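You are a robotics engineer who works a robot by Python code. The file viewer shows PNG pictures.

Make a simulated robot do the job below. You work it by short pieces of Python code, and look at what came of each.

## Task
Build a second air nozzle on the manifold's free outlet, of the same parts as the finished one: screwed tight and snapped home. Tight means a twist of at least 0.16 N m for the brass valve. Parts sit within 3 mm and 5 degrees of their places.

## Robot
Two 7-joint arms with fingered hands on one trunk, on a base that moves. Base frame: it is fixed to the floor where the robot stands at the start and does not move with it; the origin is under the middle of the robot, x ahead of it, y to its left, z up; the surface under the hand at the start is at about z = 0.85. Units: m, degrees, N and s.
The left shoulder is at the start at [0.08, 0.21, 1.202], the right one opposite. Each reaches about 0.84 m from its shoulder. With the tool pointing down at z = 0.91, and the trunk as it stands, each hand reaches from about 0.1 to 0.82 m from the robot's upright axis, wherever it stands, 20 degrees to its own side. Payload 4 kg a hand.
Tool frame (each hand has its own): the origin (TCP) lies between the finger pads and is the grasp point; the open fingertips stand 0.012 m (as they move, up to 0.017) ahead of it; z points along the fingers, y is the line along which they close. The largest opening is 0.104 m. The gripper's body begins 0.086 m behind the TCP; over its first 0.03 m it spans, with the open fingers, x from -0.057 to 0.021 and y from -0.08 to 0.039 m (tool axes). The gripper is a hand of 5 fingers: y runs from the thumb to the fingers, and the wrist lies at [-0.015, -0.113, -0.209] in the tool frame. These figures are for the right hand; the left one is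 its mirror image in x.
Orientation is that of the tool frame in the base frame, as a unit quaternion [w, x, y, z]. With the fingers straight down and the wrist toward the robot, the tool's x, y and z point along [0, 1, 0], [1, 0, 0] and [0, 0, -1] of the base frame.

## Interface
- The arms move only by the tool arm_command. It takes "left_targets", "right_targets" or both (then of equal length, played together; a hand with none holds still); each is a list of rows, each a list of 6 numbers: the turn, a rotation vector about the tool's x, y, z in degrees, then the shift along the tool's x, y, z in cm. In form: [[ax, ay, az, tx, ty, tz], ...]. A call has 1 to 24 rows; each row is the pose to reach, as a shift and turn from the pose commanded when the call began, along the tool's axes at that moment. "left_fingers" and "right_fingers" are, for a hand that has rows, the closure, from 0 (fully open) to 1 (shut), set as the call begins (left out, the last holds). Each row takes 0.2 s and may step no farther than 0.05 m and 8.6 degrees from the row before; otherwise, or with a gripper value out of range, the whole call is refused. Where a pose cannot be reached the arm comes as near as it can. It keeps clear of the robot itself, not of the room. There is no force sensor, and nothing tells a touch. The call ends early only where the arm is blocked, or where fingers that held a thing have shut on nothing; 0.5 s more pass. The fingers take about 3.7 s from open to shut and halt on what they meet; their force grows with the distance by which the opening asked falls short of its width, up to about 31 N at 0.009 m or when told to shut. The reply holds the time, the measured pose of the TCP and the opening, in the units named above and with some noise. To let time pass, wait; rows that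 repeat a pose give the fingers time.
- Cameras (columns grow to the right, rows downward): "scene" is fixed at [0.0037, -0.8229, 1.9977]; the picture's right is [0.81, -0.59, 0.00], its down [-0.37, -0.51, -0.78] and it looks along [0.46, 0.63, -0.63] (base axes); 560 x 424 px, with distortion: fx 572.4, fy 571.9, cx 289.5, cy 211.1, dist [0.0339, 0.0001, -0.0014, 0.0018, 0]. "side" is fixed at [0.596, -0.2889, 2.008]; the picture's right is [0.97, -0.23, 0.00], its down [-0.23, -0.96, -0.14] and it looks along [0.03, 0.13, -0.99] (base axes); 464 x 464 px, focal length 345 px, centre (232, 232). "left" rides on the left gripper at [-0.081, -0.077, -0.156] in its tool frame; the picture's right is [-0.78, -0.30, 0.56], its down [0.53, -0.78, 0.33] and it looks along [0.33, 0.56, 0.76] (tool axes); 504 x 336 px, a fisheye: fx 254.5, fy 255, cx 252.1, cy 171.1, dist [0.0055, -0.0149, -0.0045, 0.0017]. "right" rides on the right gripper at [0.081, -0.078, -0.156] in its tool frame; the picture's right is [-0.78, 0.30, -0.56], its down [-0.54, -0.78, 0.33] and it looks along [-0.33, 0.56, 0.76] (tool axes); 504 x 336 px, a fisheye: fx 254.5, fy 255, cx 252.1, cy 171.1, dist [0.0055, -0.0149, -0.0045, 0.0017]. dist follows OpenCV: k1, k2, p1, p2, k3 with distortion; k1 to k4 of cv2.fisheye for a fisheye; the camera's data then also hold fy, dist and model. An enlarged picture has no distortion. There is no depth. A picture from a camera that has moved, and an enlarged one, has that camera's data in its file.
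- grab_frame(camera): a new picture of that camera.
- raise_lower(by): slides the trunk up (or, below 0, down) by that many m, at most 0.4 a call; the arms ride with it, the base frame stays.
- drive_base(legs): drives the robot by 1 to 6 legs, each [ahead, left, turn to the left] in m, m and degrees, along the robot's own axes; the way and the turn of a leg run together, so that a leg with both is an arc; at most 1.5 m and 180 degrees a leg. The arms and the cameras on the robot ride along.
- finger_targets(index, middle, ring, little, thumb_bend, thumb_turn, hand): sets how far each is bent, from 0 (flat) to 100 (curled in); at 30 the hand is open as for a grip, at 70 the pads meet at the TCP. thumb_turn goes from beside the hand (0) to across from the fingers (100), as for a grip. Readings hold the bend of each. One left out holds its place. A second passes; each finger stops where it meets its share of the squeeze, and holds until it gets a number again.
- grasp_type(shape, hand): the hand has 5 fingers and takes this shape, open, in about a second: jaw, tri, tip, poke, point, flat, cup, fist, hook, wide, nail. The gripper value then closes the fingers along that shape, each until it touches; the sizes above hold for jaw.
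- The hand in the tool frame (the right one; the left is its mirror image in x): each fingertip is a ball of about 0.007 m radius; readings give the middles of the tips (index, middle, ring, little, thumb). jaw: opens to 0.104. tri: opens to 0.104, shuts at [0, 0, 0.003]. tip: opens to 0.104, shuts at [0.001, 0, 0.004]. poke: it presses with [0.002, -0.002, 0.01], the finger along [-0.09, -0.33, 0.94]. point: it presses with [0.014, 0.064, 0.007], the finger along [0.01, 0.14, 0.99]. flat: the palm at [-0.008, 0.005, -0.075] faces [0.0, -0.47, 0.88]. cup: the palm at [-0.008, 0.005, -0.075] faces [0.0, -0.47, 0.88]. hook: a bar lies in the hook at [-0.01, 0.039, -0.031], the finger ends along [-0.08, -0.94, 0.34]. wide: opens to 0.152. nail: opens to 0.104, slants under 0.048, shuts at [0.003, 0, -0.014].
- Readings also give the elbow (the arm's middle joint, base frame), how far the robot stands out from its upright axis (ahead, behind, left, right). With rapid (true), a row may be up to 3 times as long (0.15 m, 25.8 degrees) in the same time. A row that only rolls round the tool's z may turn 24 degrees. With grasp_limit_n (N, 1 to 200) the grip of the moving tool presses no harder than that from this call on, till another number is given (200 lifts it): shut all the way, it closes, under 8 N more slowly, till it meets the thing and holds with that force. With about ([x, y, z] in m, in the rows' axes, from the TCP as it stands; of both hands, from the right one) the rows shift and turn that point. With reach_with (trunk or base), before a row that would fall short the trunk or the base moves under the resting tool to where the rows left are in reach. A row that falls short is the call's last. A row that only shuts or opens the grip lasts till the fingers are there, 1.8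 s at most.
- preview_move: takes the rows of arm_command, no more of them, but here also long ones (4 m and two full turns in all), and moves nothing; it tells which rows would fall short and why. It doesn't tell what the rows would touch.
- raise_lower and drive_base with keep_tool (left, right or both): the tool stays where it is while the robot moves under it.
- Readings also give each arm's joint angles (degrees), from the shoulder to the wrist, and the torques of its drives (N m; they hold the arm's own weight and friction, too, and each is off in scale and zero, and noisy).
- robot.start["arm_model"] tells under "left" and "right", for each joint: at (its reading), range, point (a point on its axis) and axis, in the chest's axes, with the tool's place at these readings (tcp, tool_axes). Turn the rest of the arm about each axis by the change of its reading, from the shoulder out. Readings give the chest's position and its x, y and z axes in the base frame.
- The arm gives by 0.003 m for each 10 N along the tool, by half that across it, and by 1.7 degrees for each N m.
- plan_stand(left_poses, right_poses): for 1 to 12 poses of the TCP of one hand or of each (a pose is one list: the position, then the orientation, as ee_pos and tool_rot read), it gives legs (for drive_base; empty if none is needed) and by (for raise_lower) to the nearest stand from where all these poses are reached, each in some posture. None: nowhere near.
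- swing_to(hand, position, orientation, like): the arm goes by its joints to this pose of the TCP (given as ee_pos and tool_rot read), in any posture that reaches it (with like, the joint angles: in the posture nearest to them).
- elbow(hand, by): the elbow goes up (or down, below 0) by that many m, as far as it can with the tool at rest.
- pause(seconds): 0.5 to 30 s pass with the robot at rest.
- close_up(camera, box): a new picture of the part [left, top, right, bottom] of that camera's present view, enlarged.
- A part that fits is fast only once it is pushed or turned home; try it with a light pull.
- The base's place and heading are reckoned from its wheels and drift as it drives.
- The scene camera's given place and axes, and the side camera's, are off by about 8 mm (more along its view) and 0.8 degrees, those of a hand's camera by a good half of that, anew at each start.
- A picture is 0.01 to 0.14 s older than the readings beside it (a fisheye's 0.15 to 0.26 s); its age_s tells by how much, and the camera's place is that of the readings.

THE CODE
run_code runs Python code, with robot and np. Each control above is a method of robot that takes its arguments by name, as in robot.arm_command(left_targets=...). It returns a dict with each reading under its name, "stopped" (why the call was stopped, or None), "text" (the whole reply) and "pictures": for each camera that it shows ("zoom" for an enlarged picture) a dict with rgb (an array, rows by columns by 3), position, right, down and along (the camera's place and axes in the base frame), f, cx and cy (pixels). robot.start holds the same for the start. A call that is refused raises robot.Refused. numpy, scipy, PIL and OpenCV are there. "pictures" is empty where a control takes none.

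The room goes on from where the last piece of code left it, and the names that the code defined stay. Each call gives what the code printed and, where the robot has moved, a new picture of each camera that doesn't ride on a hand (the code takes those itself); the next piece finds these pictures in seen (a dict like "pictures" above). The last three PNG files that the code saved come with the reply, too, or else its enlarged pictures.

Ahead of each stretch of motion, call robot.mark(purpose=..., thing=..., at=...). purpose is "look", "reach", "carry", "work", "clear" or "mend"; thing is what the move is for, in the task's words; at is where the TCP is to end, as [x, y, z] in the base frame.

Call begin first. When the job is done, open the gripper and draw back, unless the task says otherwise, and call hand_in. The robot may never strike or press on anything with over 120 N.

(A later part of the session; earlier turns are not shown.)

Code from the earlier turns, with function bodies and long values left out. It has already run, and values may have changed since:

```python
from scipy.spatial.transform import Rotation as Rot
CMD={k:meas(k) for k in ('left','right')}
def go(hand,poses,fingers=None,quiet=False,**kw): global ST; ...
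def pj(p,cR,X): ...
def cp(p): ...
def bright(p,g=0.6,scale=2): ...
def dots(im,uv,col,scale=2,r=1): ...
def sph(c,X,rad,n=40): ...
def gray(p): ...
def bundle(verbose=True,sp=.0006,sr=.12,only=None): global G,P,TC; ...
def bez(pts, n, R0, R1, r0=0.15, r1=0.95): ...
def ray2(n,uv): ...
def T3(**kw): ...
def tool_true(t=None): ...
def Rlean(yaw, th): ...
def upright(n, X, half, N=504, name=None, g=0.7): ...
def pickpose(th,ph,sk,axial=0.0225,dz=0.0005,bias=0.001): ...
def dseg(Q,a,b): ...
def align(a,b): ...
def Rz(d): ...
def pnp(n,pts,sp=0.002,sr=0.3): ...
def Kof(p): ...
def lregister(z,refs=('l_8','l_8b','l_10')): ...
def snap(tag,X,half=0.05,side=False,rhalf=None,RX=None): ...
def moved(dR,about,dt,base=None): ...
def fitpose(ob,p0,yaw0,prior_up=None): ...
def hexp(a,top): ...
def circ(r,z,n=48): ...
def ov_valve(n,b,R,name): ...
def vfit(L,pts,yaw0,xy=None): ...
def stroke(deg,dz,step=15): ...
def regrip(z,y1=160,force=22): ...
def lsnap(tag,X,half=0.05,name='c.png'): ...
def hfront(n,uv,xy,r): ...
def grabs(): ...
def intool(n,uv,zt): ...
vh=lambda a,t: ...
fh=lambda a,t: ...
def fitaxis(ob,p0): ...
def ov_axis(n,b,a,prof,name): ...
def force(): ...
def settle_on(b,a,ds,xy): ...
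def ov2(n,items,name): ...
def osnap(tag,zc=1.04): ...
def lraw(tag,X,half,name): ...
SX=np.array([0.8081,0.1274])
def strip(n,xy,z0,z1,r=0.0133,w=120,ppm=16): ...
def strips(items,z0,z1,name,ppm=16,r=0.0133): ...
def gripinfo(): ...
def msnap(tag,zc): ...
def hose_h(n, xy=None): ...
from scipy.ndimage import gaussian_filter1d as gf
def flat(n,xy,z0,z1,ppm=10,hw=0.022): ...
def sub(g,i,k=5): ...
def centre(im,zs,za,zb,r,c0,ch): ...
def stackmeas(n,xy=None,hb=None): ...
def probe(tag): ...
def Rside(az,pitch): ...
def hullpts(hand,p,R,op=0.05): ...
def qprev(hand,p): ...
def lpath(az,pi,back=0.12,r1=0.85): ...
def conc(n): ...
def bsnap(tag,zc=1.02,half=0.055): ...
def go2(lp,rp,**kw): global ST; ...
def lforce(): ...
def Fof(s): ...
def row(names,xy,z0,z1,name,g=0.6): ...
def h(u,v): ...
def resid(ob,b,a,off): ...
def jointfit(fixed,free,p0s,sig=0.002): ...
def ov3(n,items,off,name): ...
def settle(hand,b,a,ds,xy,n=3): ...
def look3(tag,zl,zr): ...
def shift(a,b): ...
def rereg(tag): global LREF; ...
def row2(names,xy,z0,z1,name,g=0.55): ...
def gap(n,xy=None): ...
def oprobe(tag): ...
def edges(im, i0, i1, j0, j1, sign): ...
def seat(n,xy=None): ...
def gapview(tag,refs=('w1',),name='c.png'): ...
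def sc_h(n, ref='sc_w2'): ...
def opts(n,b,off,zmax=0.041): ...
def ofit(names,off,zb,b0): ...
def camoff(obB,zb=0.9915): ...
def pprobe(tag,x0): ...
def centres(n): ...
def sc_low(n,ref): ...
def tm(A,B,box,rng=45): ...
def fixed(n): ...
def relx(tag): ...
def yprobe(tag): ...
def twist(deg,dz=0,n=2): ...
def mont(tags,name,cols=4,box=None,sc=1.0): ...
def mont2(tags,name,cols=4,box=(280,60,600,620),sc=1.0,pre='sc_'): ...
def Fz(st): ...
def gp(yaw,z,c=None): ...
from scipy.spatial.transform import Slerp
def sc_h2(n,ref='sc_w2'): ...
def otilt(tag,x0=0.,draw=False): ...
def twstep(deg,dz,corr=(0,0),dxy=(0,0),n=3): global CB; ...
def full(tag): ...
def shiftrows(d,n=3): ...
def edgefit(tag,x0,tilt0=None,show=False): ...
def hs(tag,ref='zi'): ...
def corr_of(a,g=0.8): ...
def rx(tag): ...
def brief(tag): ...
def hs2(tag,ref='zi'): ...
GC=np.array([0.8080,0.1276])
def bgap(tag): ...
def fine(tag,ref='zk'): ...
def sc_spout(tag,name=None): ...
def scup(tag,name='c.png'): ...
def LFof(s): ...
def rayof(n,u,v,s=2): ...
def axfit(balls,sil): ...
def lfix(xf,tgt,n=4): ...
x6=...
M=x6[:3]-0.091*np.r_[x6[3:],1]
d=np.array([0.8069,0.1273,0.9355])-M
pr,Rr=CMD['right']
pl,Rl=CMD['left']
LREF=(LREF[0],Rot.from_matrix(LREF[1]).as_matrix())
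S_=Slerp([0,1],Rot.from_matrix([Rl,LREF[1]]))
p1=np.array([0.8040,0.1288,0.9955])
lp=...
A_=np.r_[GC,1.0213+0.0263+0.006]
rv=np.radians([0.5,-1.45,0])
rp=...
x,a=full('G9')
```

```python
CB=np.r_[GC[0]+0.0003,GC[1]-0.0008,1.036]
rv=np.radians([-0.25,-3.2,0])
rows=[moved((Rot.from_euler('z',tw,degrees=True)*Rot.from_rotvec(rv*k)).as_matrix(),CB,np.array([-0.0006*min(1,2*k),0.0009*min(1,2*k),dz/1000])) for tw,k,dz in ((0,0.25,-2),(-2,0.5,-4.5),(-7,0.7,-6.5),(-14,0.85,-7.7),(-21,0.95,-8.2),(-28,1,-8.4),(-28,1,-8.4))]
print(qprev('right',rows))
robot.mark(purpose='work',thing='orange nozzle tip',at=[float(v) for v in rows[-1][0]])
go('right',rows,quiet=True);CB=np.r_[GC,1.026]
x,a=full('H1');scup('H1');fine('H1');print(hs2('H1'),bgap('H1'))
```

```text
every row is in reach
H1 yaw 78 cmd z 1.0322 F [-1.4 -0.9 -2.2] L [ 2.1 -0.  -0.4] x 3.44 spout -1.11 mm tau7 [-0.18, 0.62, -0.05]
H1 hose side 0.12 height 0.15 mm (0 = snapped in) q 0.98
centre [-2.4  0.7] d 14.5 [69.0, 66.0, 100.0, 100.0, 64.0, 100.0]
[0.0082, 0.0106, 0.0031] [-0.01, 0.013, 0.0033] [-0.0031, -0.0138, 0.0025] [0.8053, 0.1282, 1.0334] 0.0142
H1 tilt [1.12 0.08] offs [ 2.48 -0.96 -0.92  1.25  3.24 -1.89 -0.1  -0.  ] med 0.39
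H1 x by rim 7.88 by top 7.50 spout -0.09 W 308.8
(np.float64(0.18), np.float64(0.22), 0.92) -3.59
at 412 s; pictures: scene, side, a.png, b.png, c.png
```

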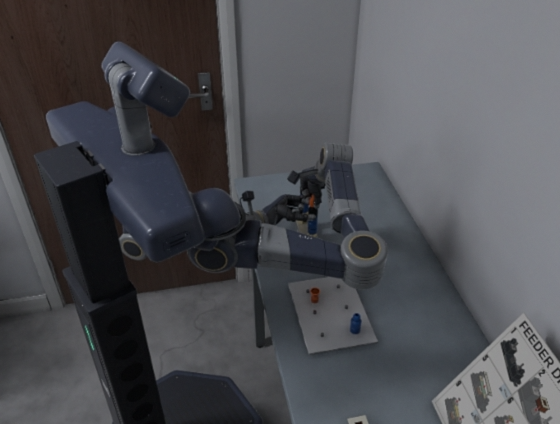

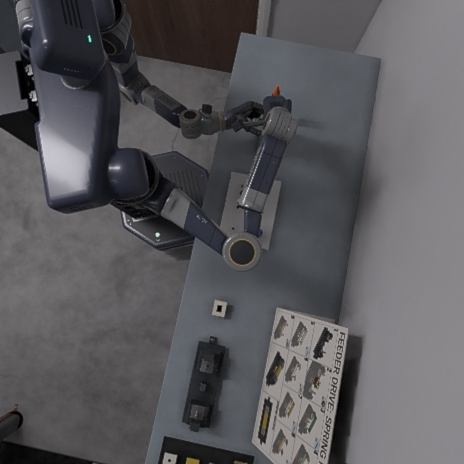

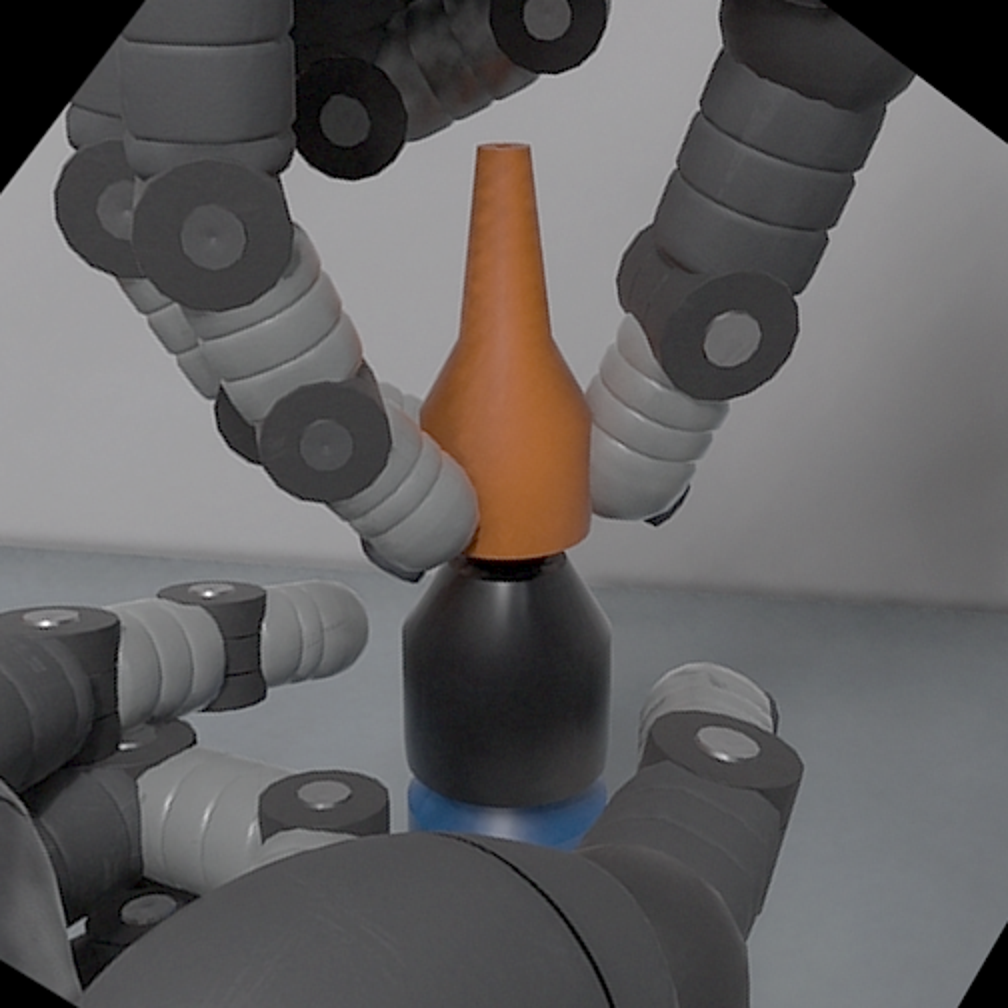

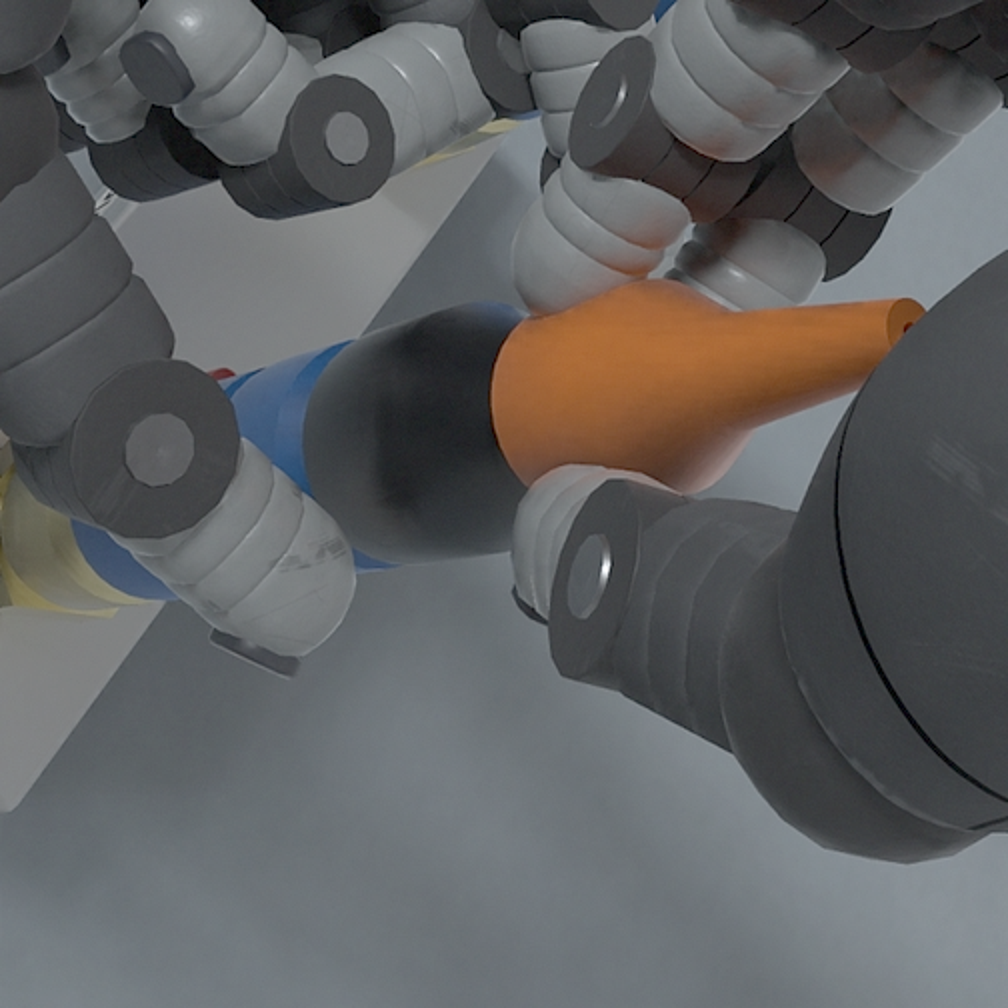

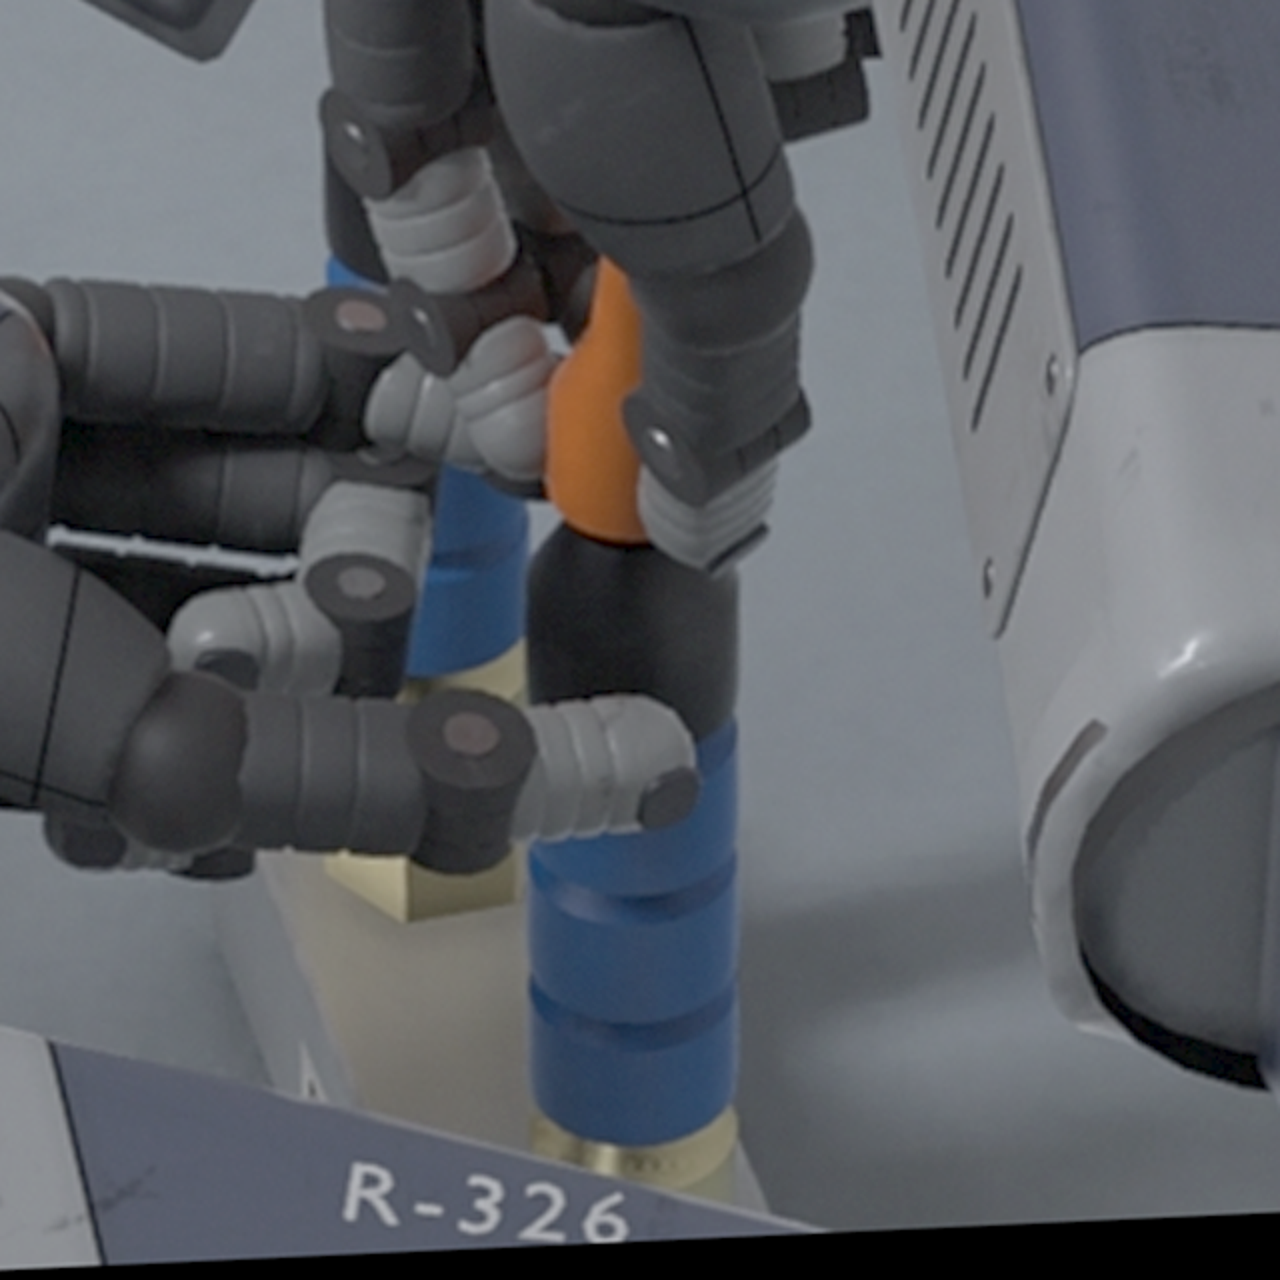

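```python
rows=twstep(-16,-1.3,(-1.0,0),n=4)
robot.mark(purpose='work',thing='orange nozzle tip',at=[float(v) for v in rows[-1][0]])
go('right',rows,quiet=True)
x,a=full('H2');scup('H2');fine('H2');print(hs2('H2'),bgap('H2'))
```

```text
H2 yaw 62 cmd z 1.0309 F [ 0.6  0.9 -5.2] L [ 1.3  0.2 -0.7] x 0.85 spout -0.47 mm tau7 [-0.31, 0.8, -0.08]
H2 hose side 0.06 height 0.18 mm (0 = snapped in) q 0.98
centre [-1.3 -0.4] d 14.8 [68.0, 67.0, 100.0, 100.0, 64.0, 100.0]
[0.0072, 0.0116, 0.003] [-0.0097, 0.0117, 0.0026] [-0.0009, -0.0152, 0.0023] [0.8067, 0.1285, 1.0325] 0.0142
H2 tilt [-2.77  0.17] offs [ 1.21 -0.49  0.45  2.03  2.93 -2.2  -0.15 -0.02] med 0.35
H2 x by rim 1.05 by top 1.10 spout 0.52 W 311.2
(np.float64(0.09), np.float64(0.11), 0.92) -2.88
at 413 s; pictures: scene, side, a.png, b.png, c.png
```

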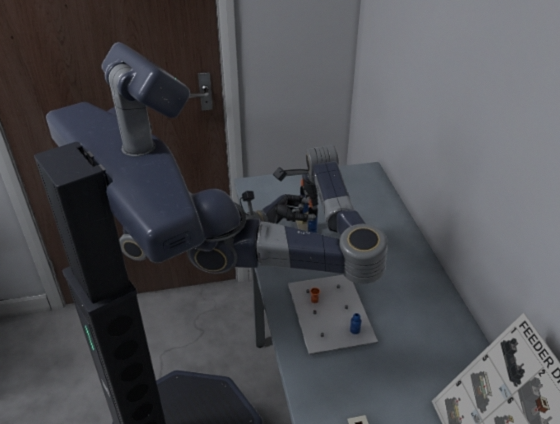

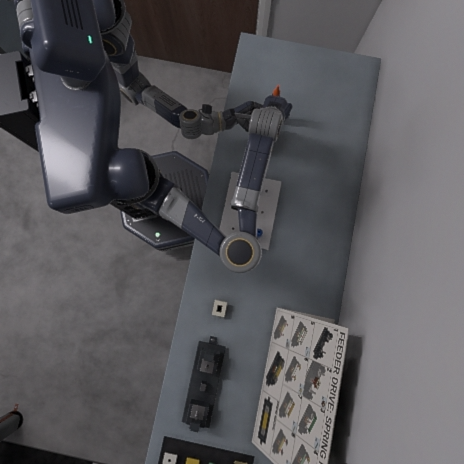

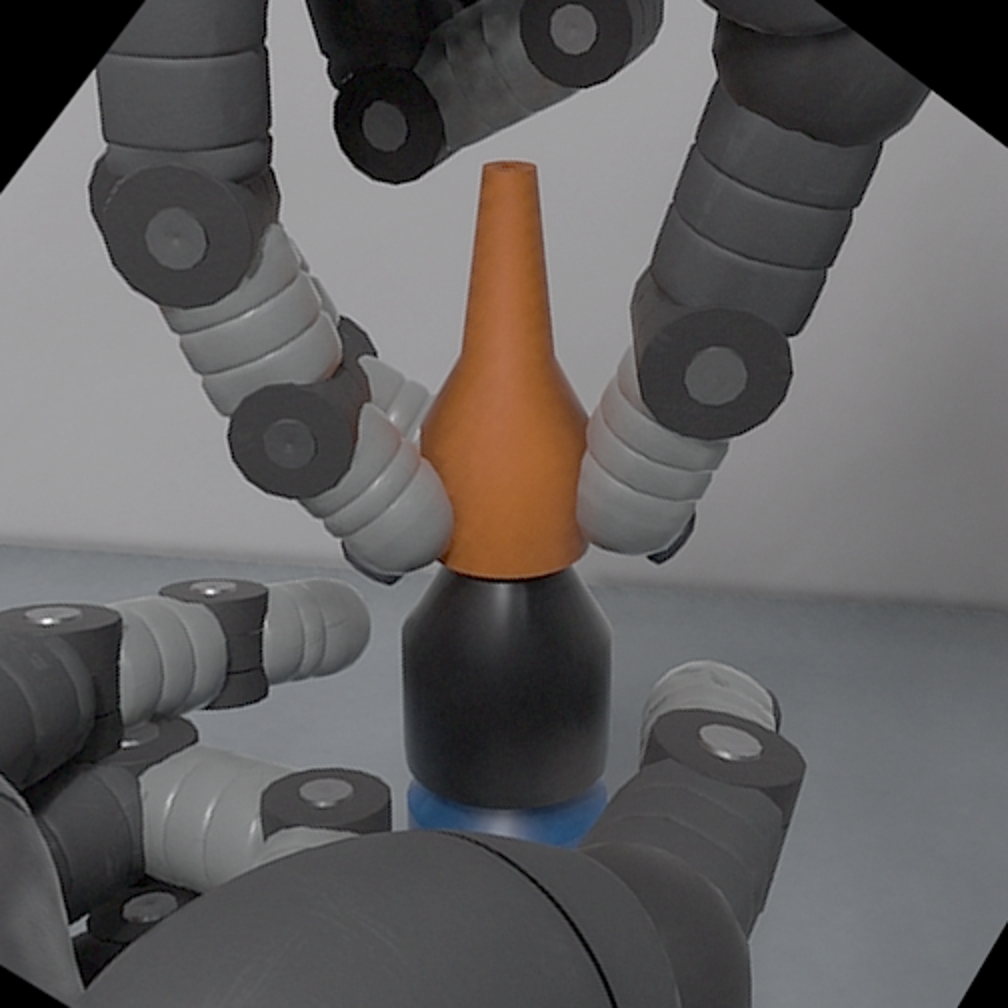

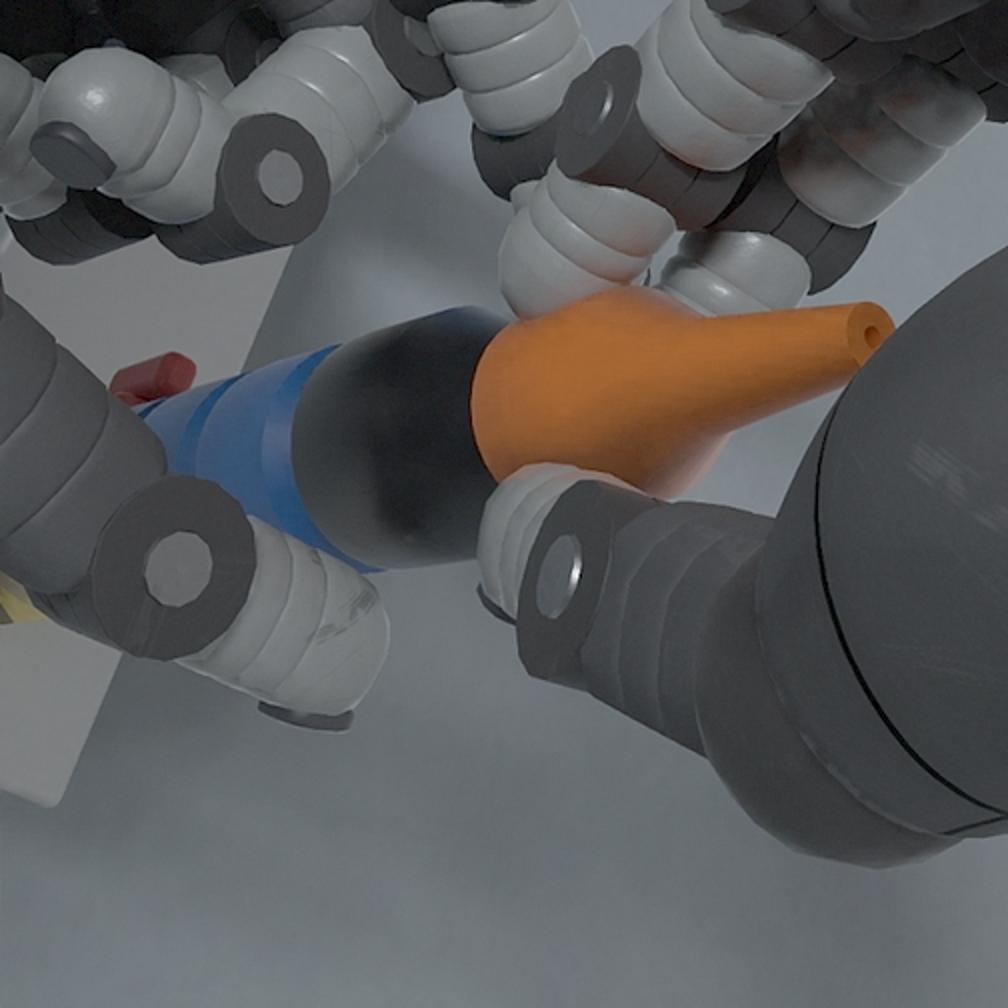

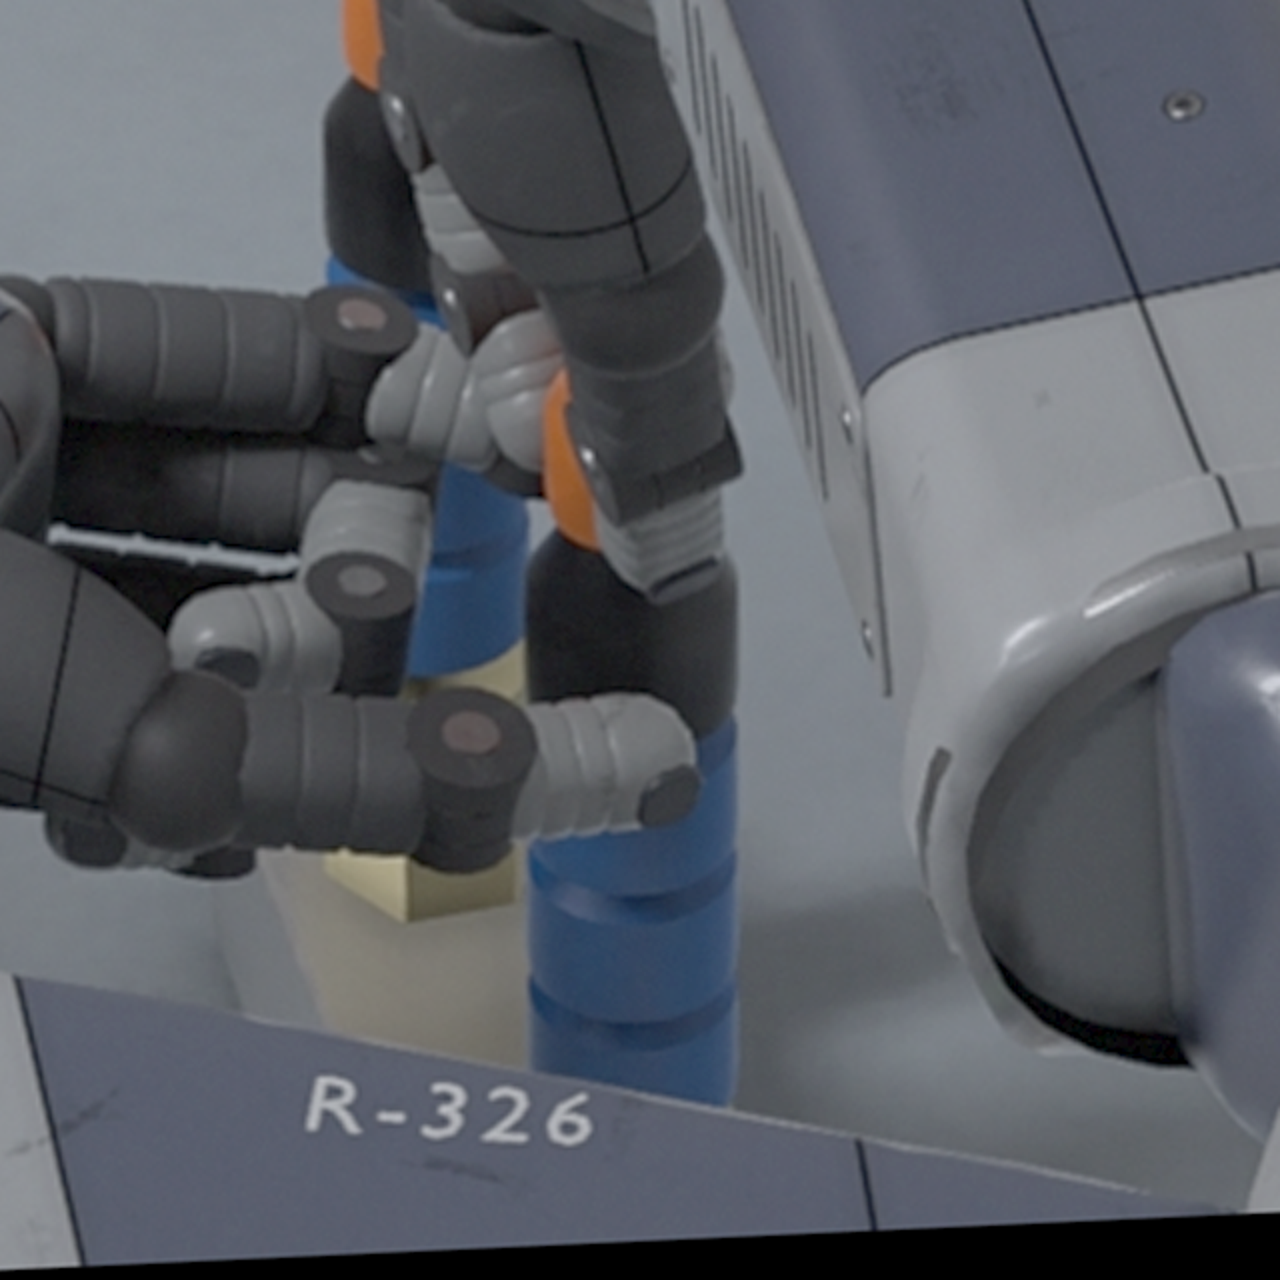

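```python
p,R=CMD['right'];rv=np.radians([0.7,2.3,0])
rows=[moved((Rot.from_euler('z',4.5*k,degrees=True)*Rot.from_rotvec(rv*k)).as_matrix(),CB,np.array([-0.0004*k,-0.0004*k,dz/1000])) for k,dz in ((0.1,1.5),(0.55,2.0),(1,2.0),(1,2.0))]
robot.mark(purpose='work',thing='orange nozzle tip',at=[float(v) for v in rows[-1][0]])
go('right',rows,quiet=True)
x,a=full('H3');scup('H3');fine('H3');print(hs2('H3'),bgap('H3'))
```

```text
H3 yaw 67 cmd z 1.0330 F [-2.5 -1.   3.1] L [ 0.8  0.5 -0.3] x 0.02 spout -1.27 mm tau7 [0.1, 0.92, -0.01]
H3 hose side -0.39 height -0.79 mm (0 = snapped in) q 0.98
centre [-1.8  0.2] d 14.5 [67.0, 68.0, 100.0, 100.0, 64.0, 100.0]
[0.0072, 0.0116, 0.003] [-0.01, 0.0122, 0.0035] [0.0021, -0.0138, 0.0018] [0.8066, 0.1284, 1.0325] 0.0131
H3 tilt [-3.07  1.41] offs [-0.38  0.19 -0.09  0.06  2.94 -1.65 -0.17 -0.02] med 0.31
H3 x by rim -0.01 by top 0.17 spout -0.43 W 313.1
(np.float64(-0.36), np.float64(-0.86), 0.91) -3.82
at 414 s; pictures: scene, side, a.png, b.png, c.png
```

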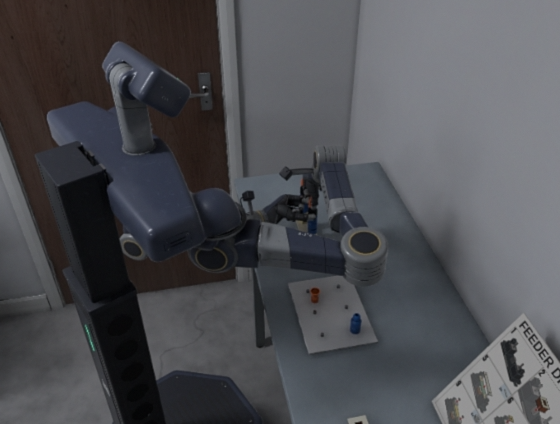

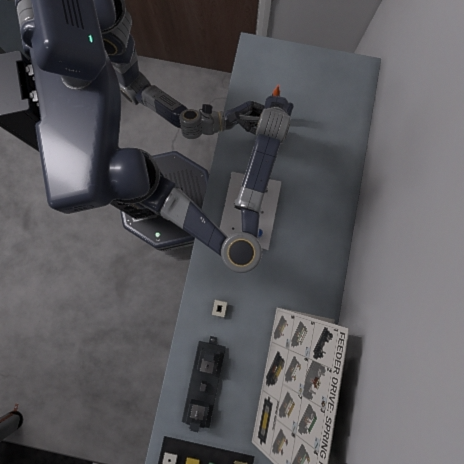

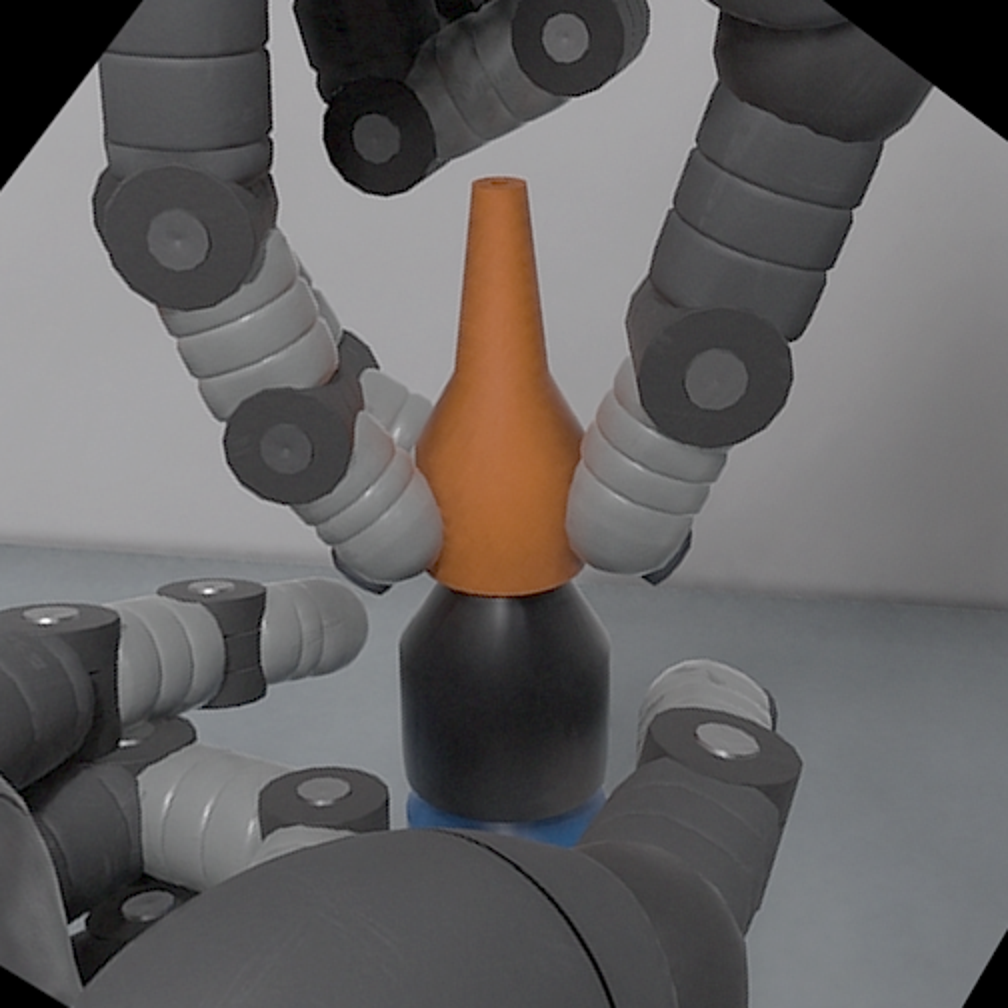

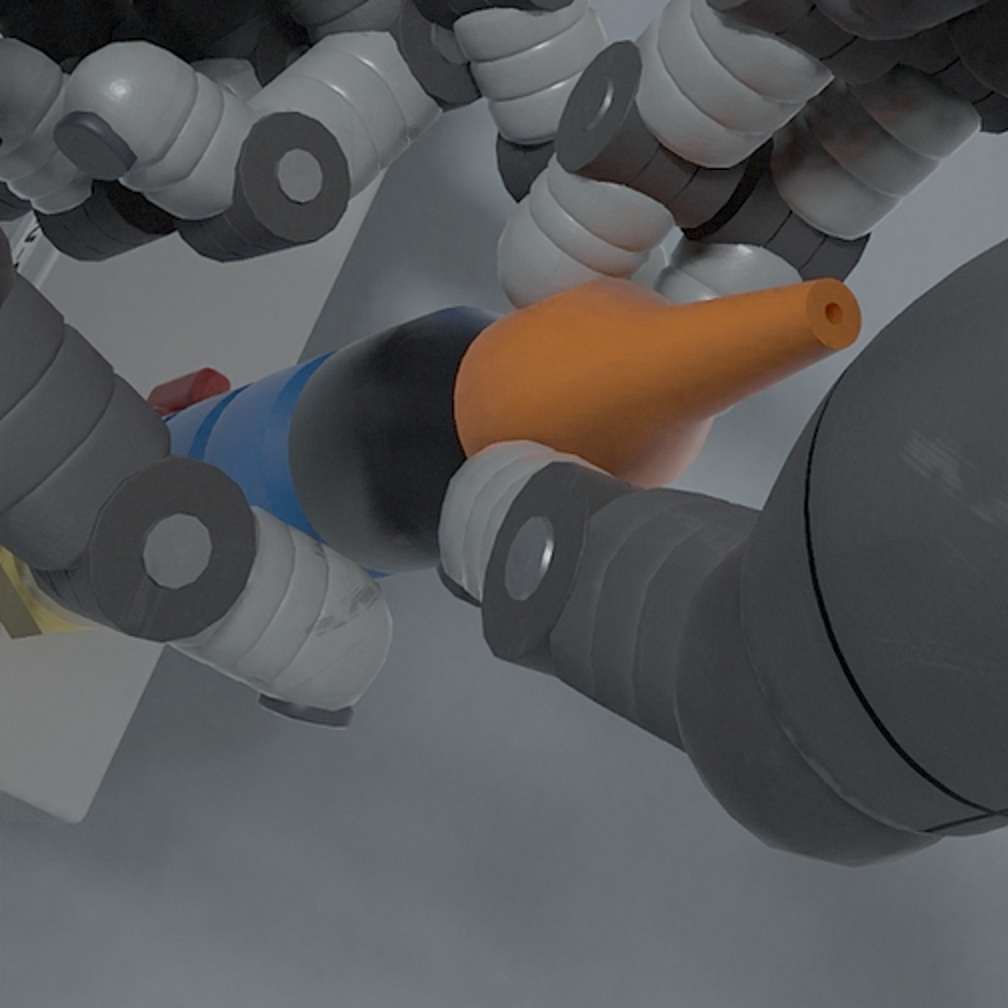

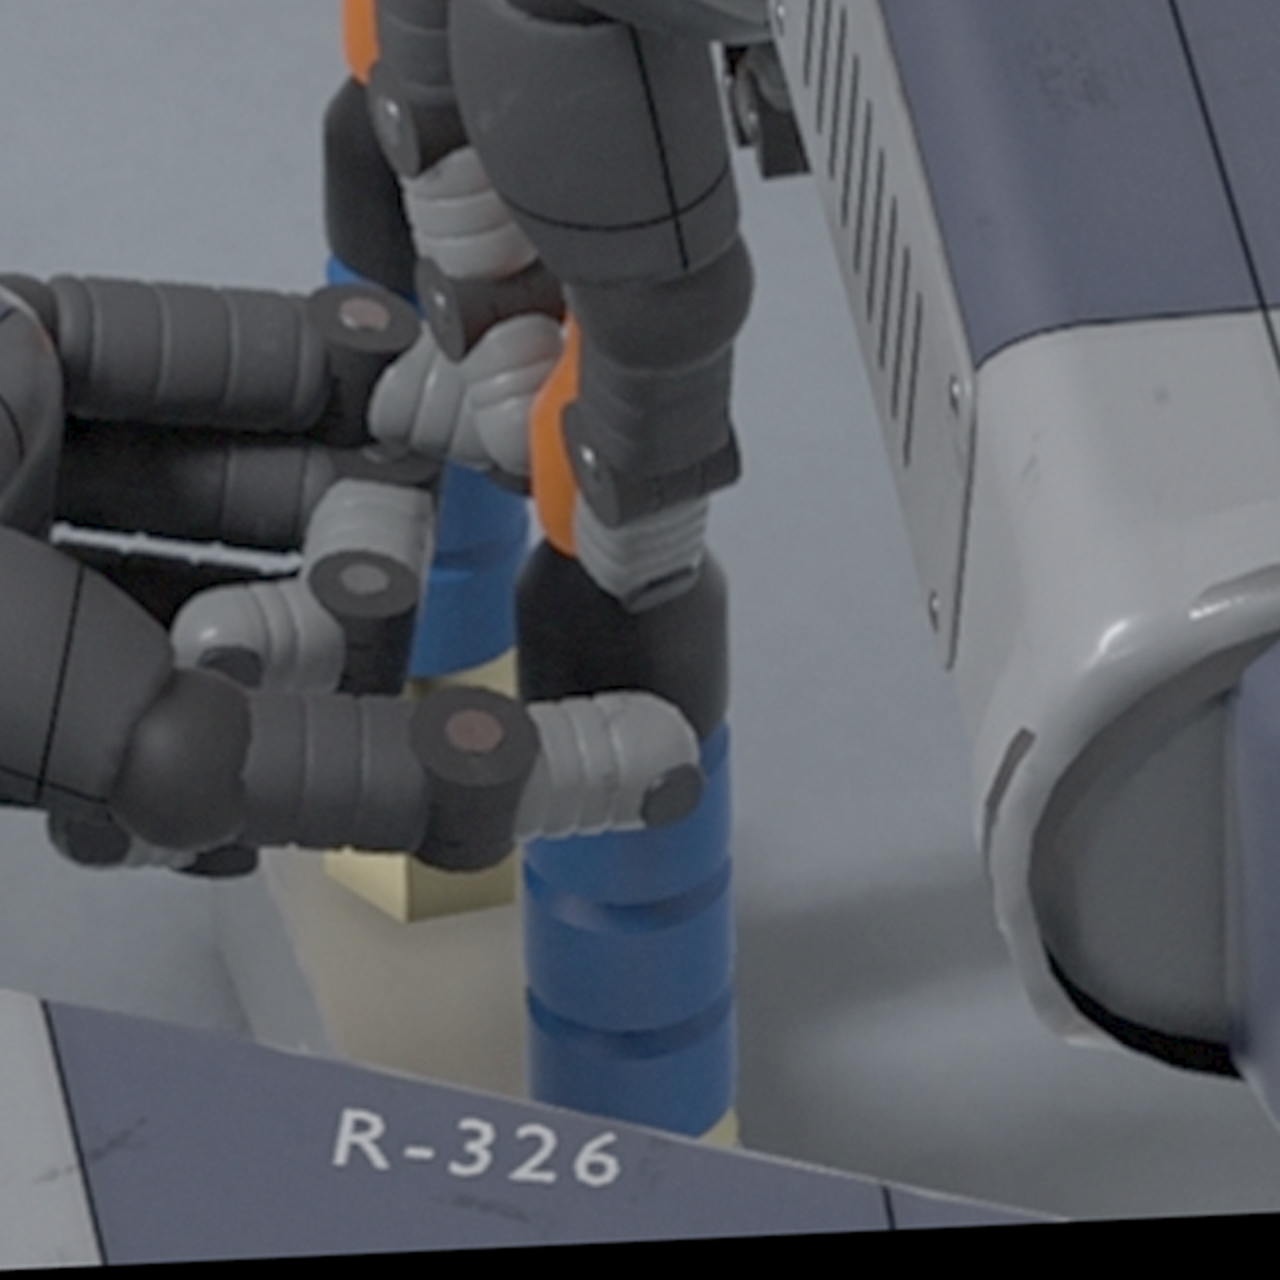

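```python
p,R=CMD['right']
rows=[(p+[0,0,d/1000],R) for d in (0,0,0,0,0.3,1.5,4,8,10,10)]
robot.mark(purpose='clear',thing='orange nozzle tip',at=[float(v) for v in rows[-1][0]])
go('right',rows,fingers=0.62,quiet=True)
x,a=full('H4');scup('H4');fine('H4');print(hs2('H4'),bgap('H4'))
```

```text
H4 yaw 67 cmd z 1.0430 F [-2.3 -1.5  3.5] L [ 1.3  0.3 -0.5] x -0.06 spout -0.73 mm tau7 [0.13, 0.91, -0.12]
H4 hose side -0.49 height -0.93 mm (0 = snapped in) q 0.98
centre [ 1.1 -0.3] d 28.4 [55.0, 55.0, 95.0, 96.0, 54.0, 100.0]
[0.0091, 0.027, 0.0044] [-0.0098, 0.026, 0.0033] [0.0003, -0.0287, 0.0031] [0.8058, 0.1295, 1.0424] 0.0401
H4 tilt [-2.99  0.83] offs [-0.4  -0.   -0.13 -0.88  2.81 -0.46 -0.14 -0.02] med 0.26
H4 x by rim 0.14 by top 0.17 spout 0.15 W 313.7
(np.float64(-0.44), np.float64(-0.97), 0.9) -3.63
at 417 s; pictures: scene, side, a.png, b.png, c.png
```

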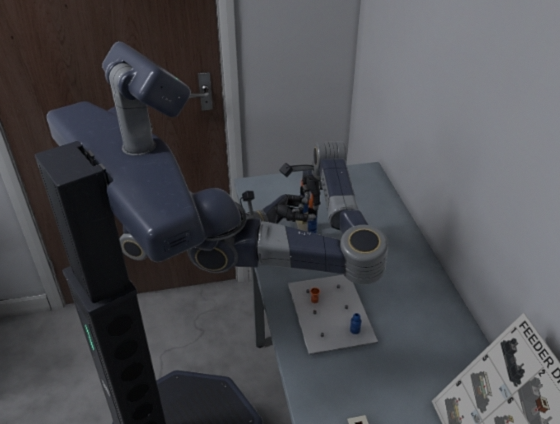

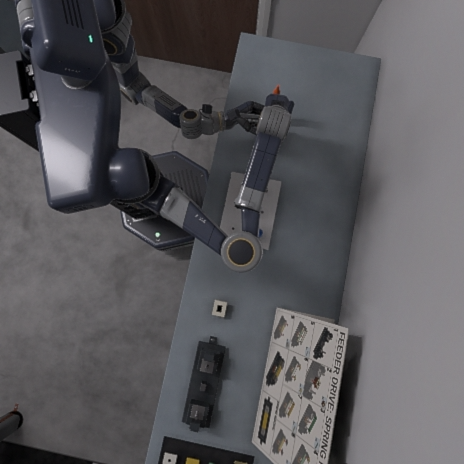

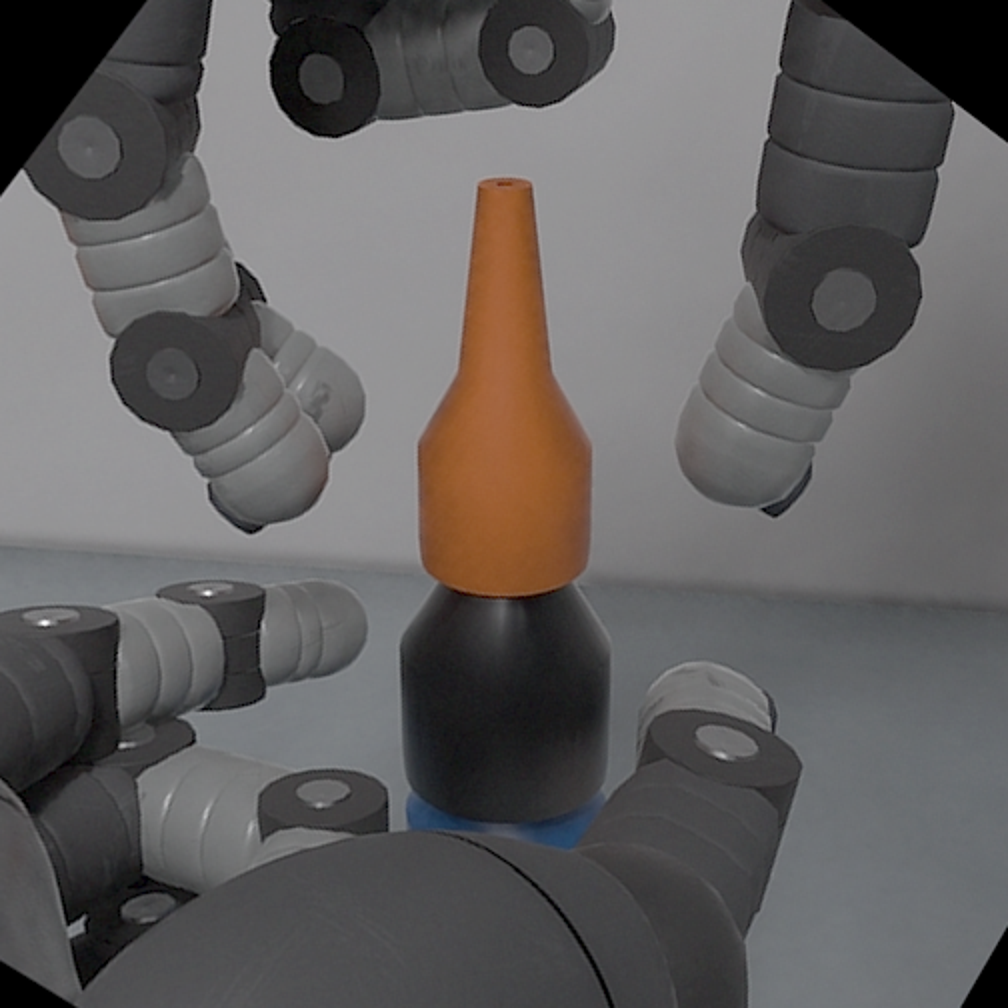

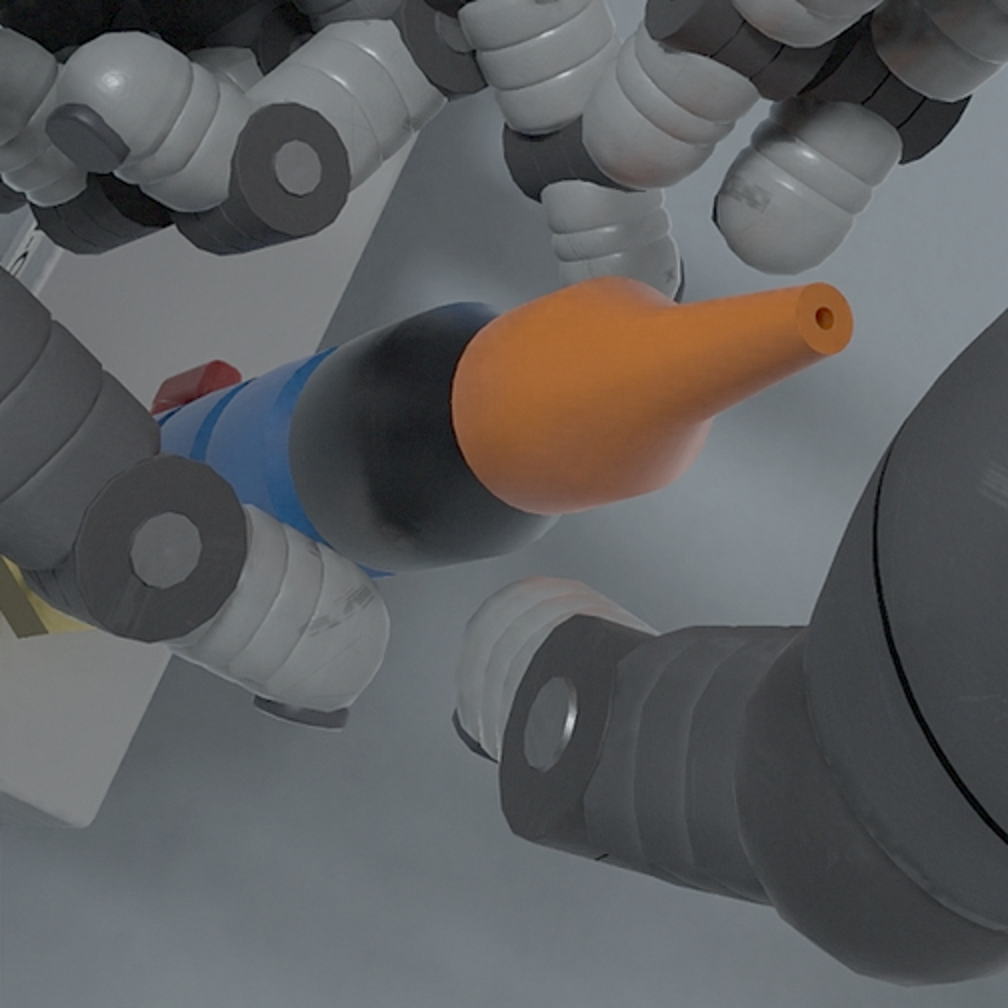

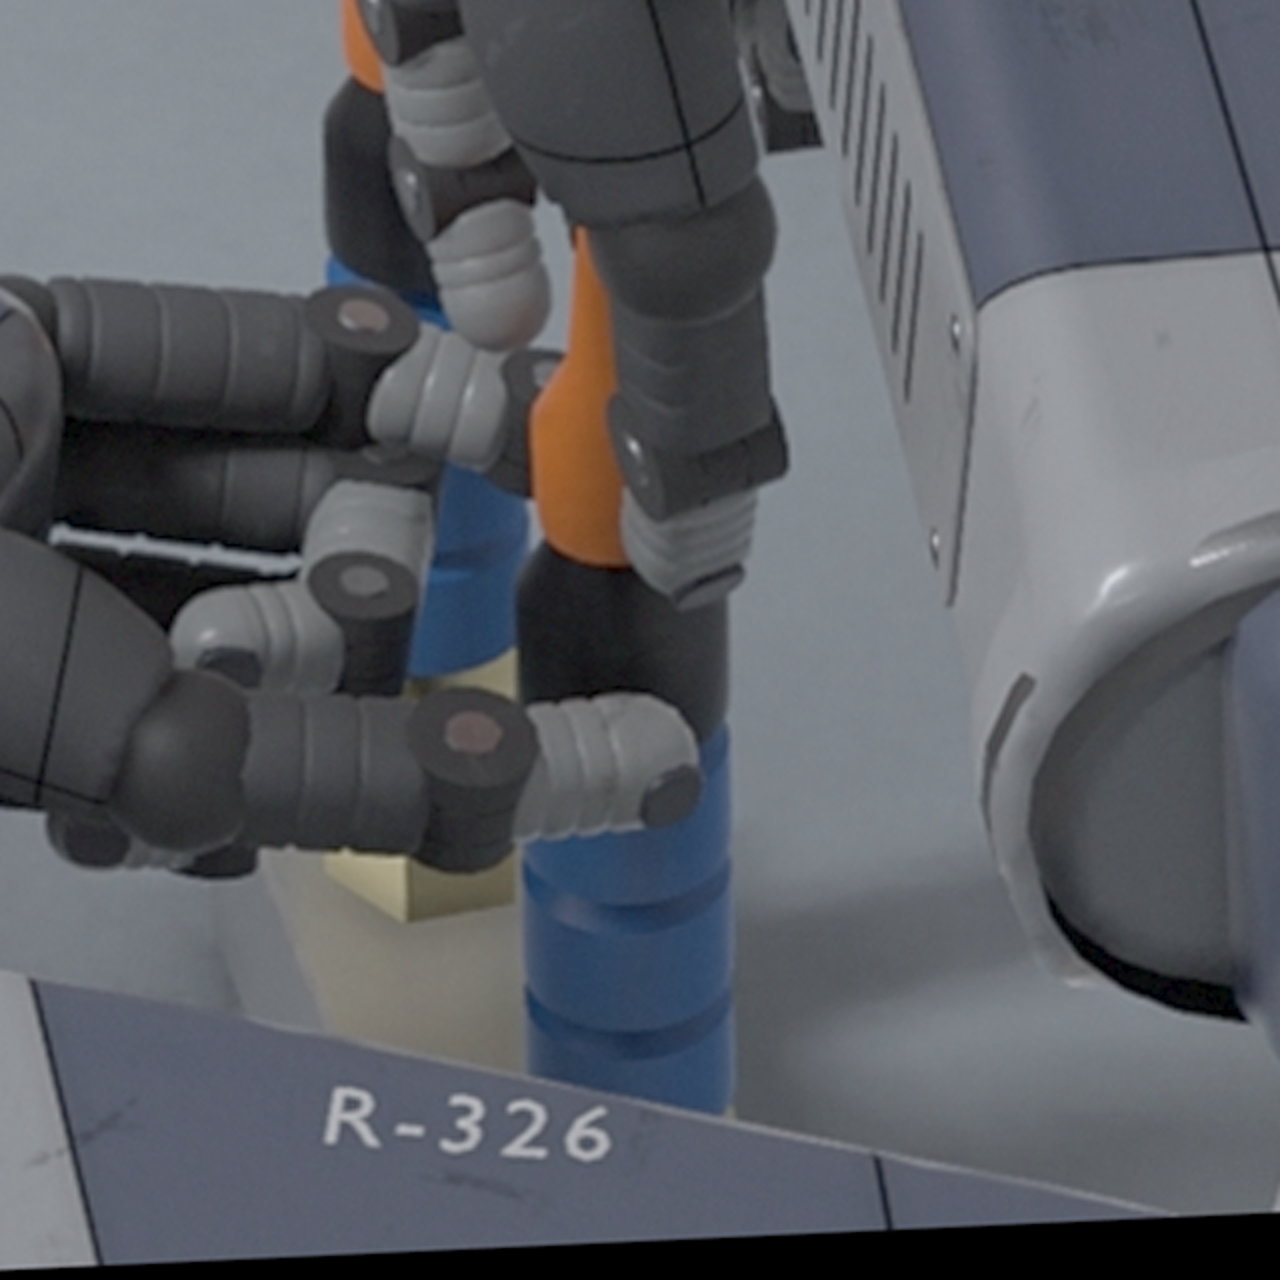

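```python
def ledge(tag,N=3):
    q=upright('sc_'+tag,np.r_[SX,1.0],0.08,N=640,name=None);I=np.asarray(q['rgb']).astype(float)
    O=I[...,0]-I[...,2];L=I.mean(2);B=I[...,2]-I[...,0];out={}
    for nm,ys,im,sg,x0,x1 in (('spout',range(120,150,2),O,1,275,310),('neck',range(150,175,2),O,1,275,305),('barrel',range(218,255,2),O,1,255,290),('blackL',range(300,335,2),L,-1,250,275),('blackR',range(305,345,2),L,1,352,378),('hoseR1',range(425,450,2),B,-1,352,378),('hoseR2',range(460,495,2),B,-1,352,378),('hoseR3',range(515,545,2),B,-1,352,378)):
        e=[]
        for y in ys:
            g=sg*gf(im[y],1.2,order=1);i=x0+g[x0:x1].argmax();e.append(sub(g,i))
        out[nm]=(np.mean(list(ys)),np.median(e))
    return out
A_=ledge('E1');B_=ledge('H4');C_=ledge('m3')
for k in A_: print(k,A_[k][0],'H4-E1 %.2f mm'%((B_[k][1]-A_[k][1])/4),'H4-m3 %.2f'%((B_[k][1]-C_[k][1])/4))
```

```text
spout 134.0 H4-E1 -3.00 mm H4-m3 -3.48
neck 162.0 H4-E1 -2.56 mm H4-m3 -3.02
barrel 236.0 H4-E1 -1.76 mm H4-m3 -1.90
blackL 317.0 H4-E1 -1.09 mm H4-m3 -1.10
blackR 324.0 H4-E1 -1.14 mm H4-m3 -1.20
hoseR1 437.0 H4-E1 -0.63 mm H4-m3 -0.66
hoseR2 477.0 H4-E1 -0.53 mm H4-m3 -0.52
hoseR3 529.0 H4-E1 -0.32 mm H4-m3 -0.38
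at 417 s; pictures: none, as the robot has not moved
```

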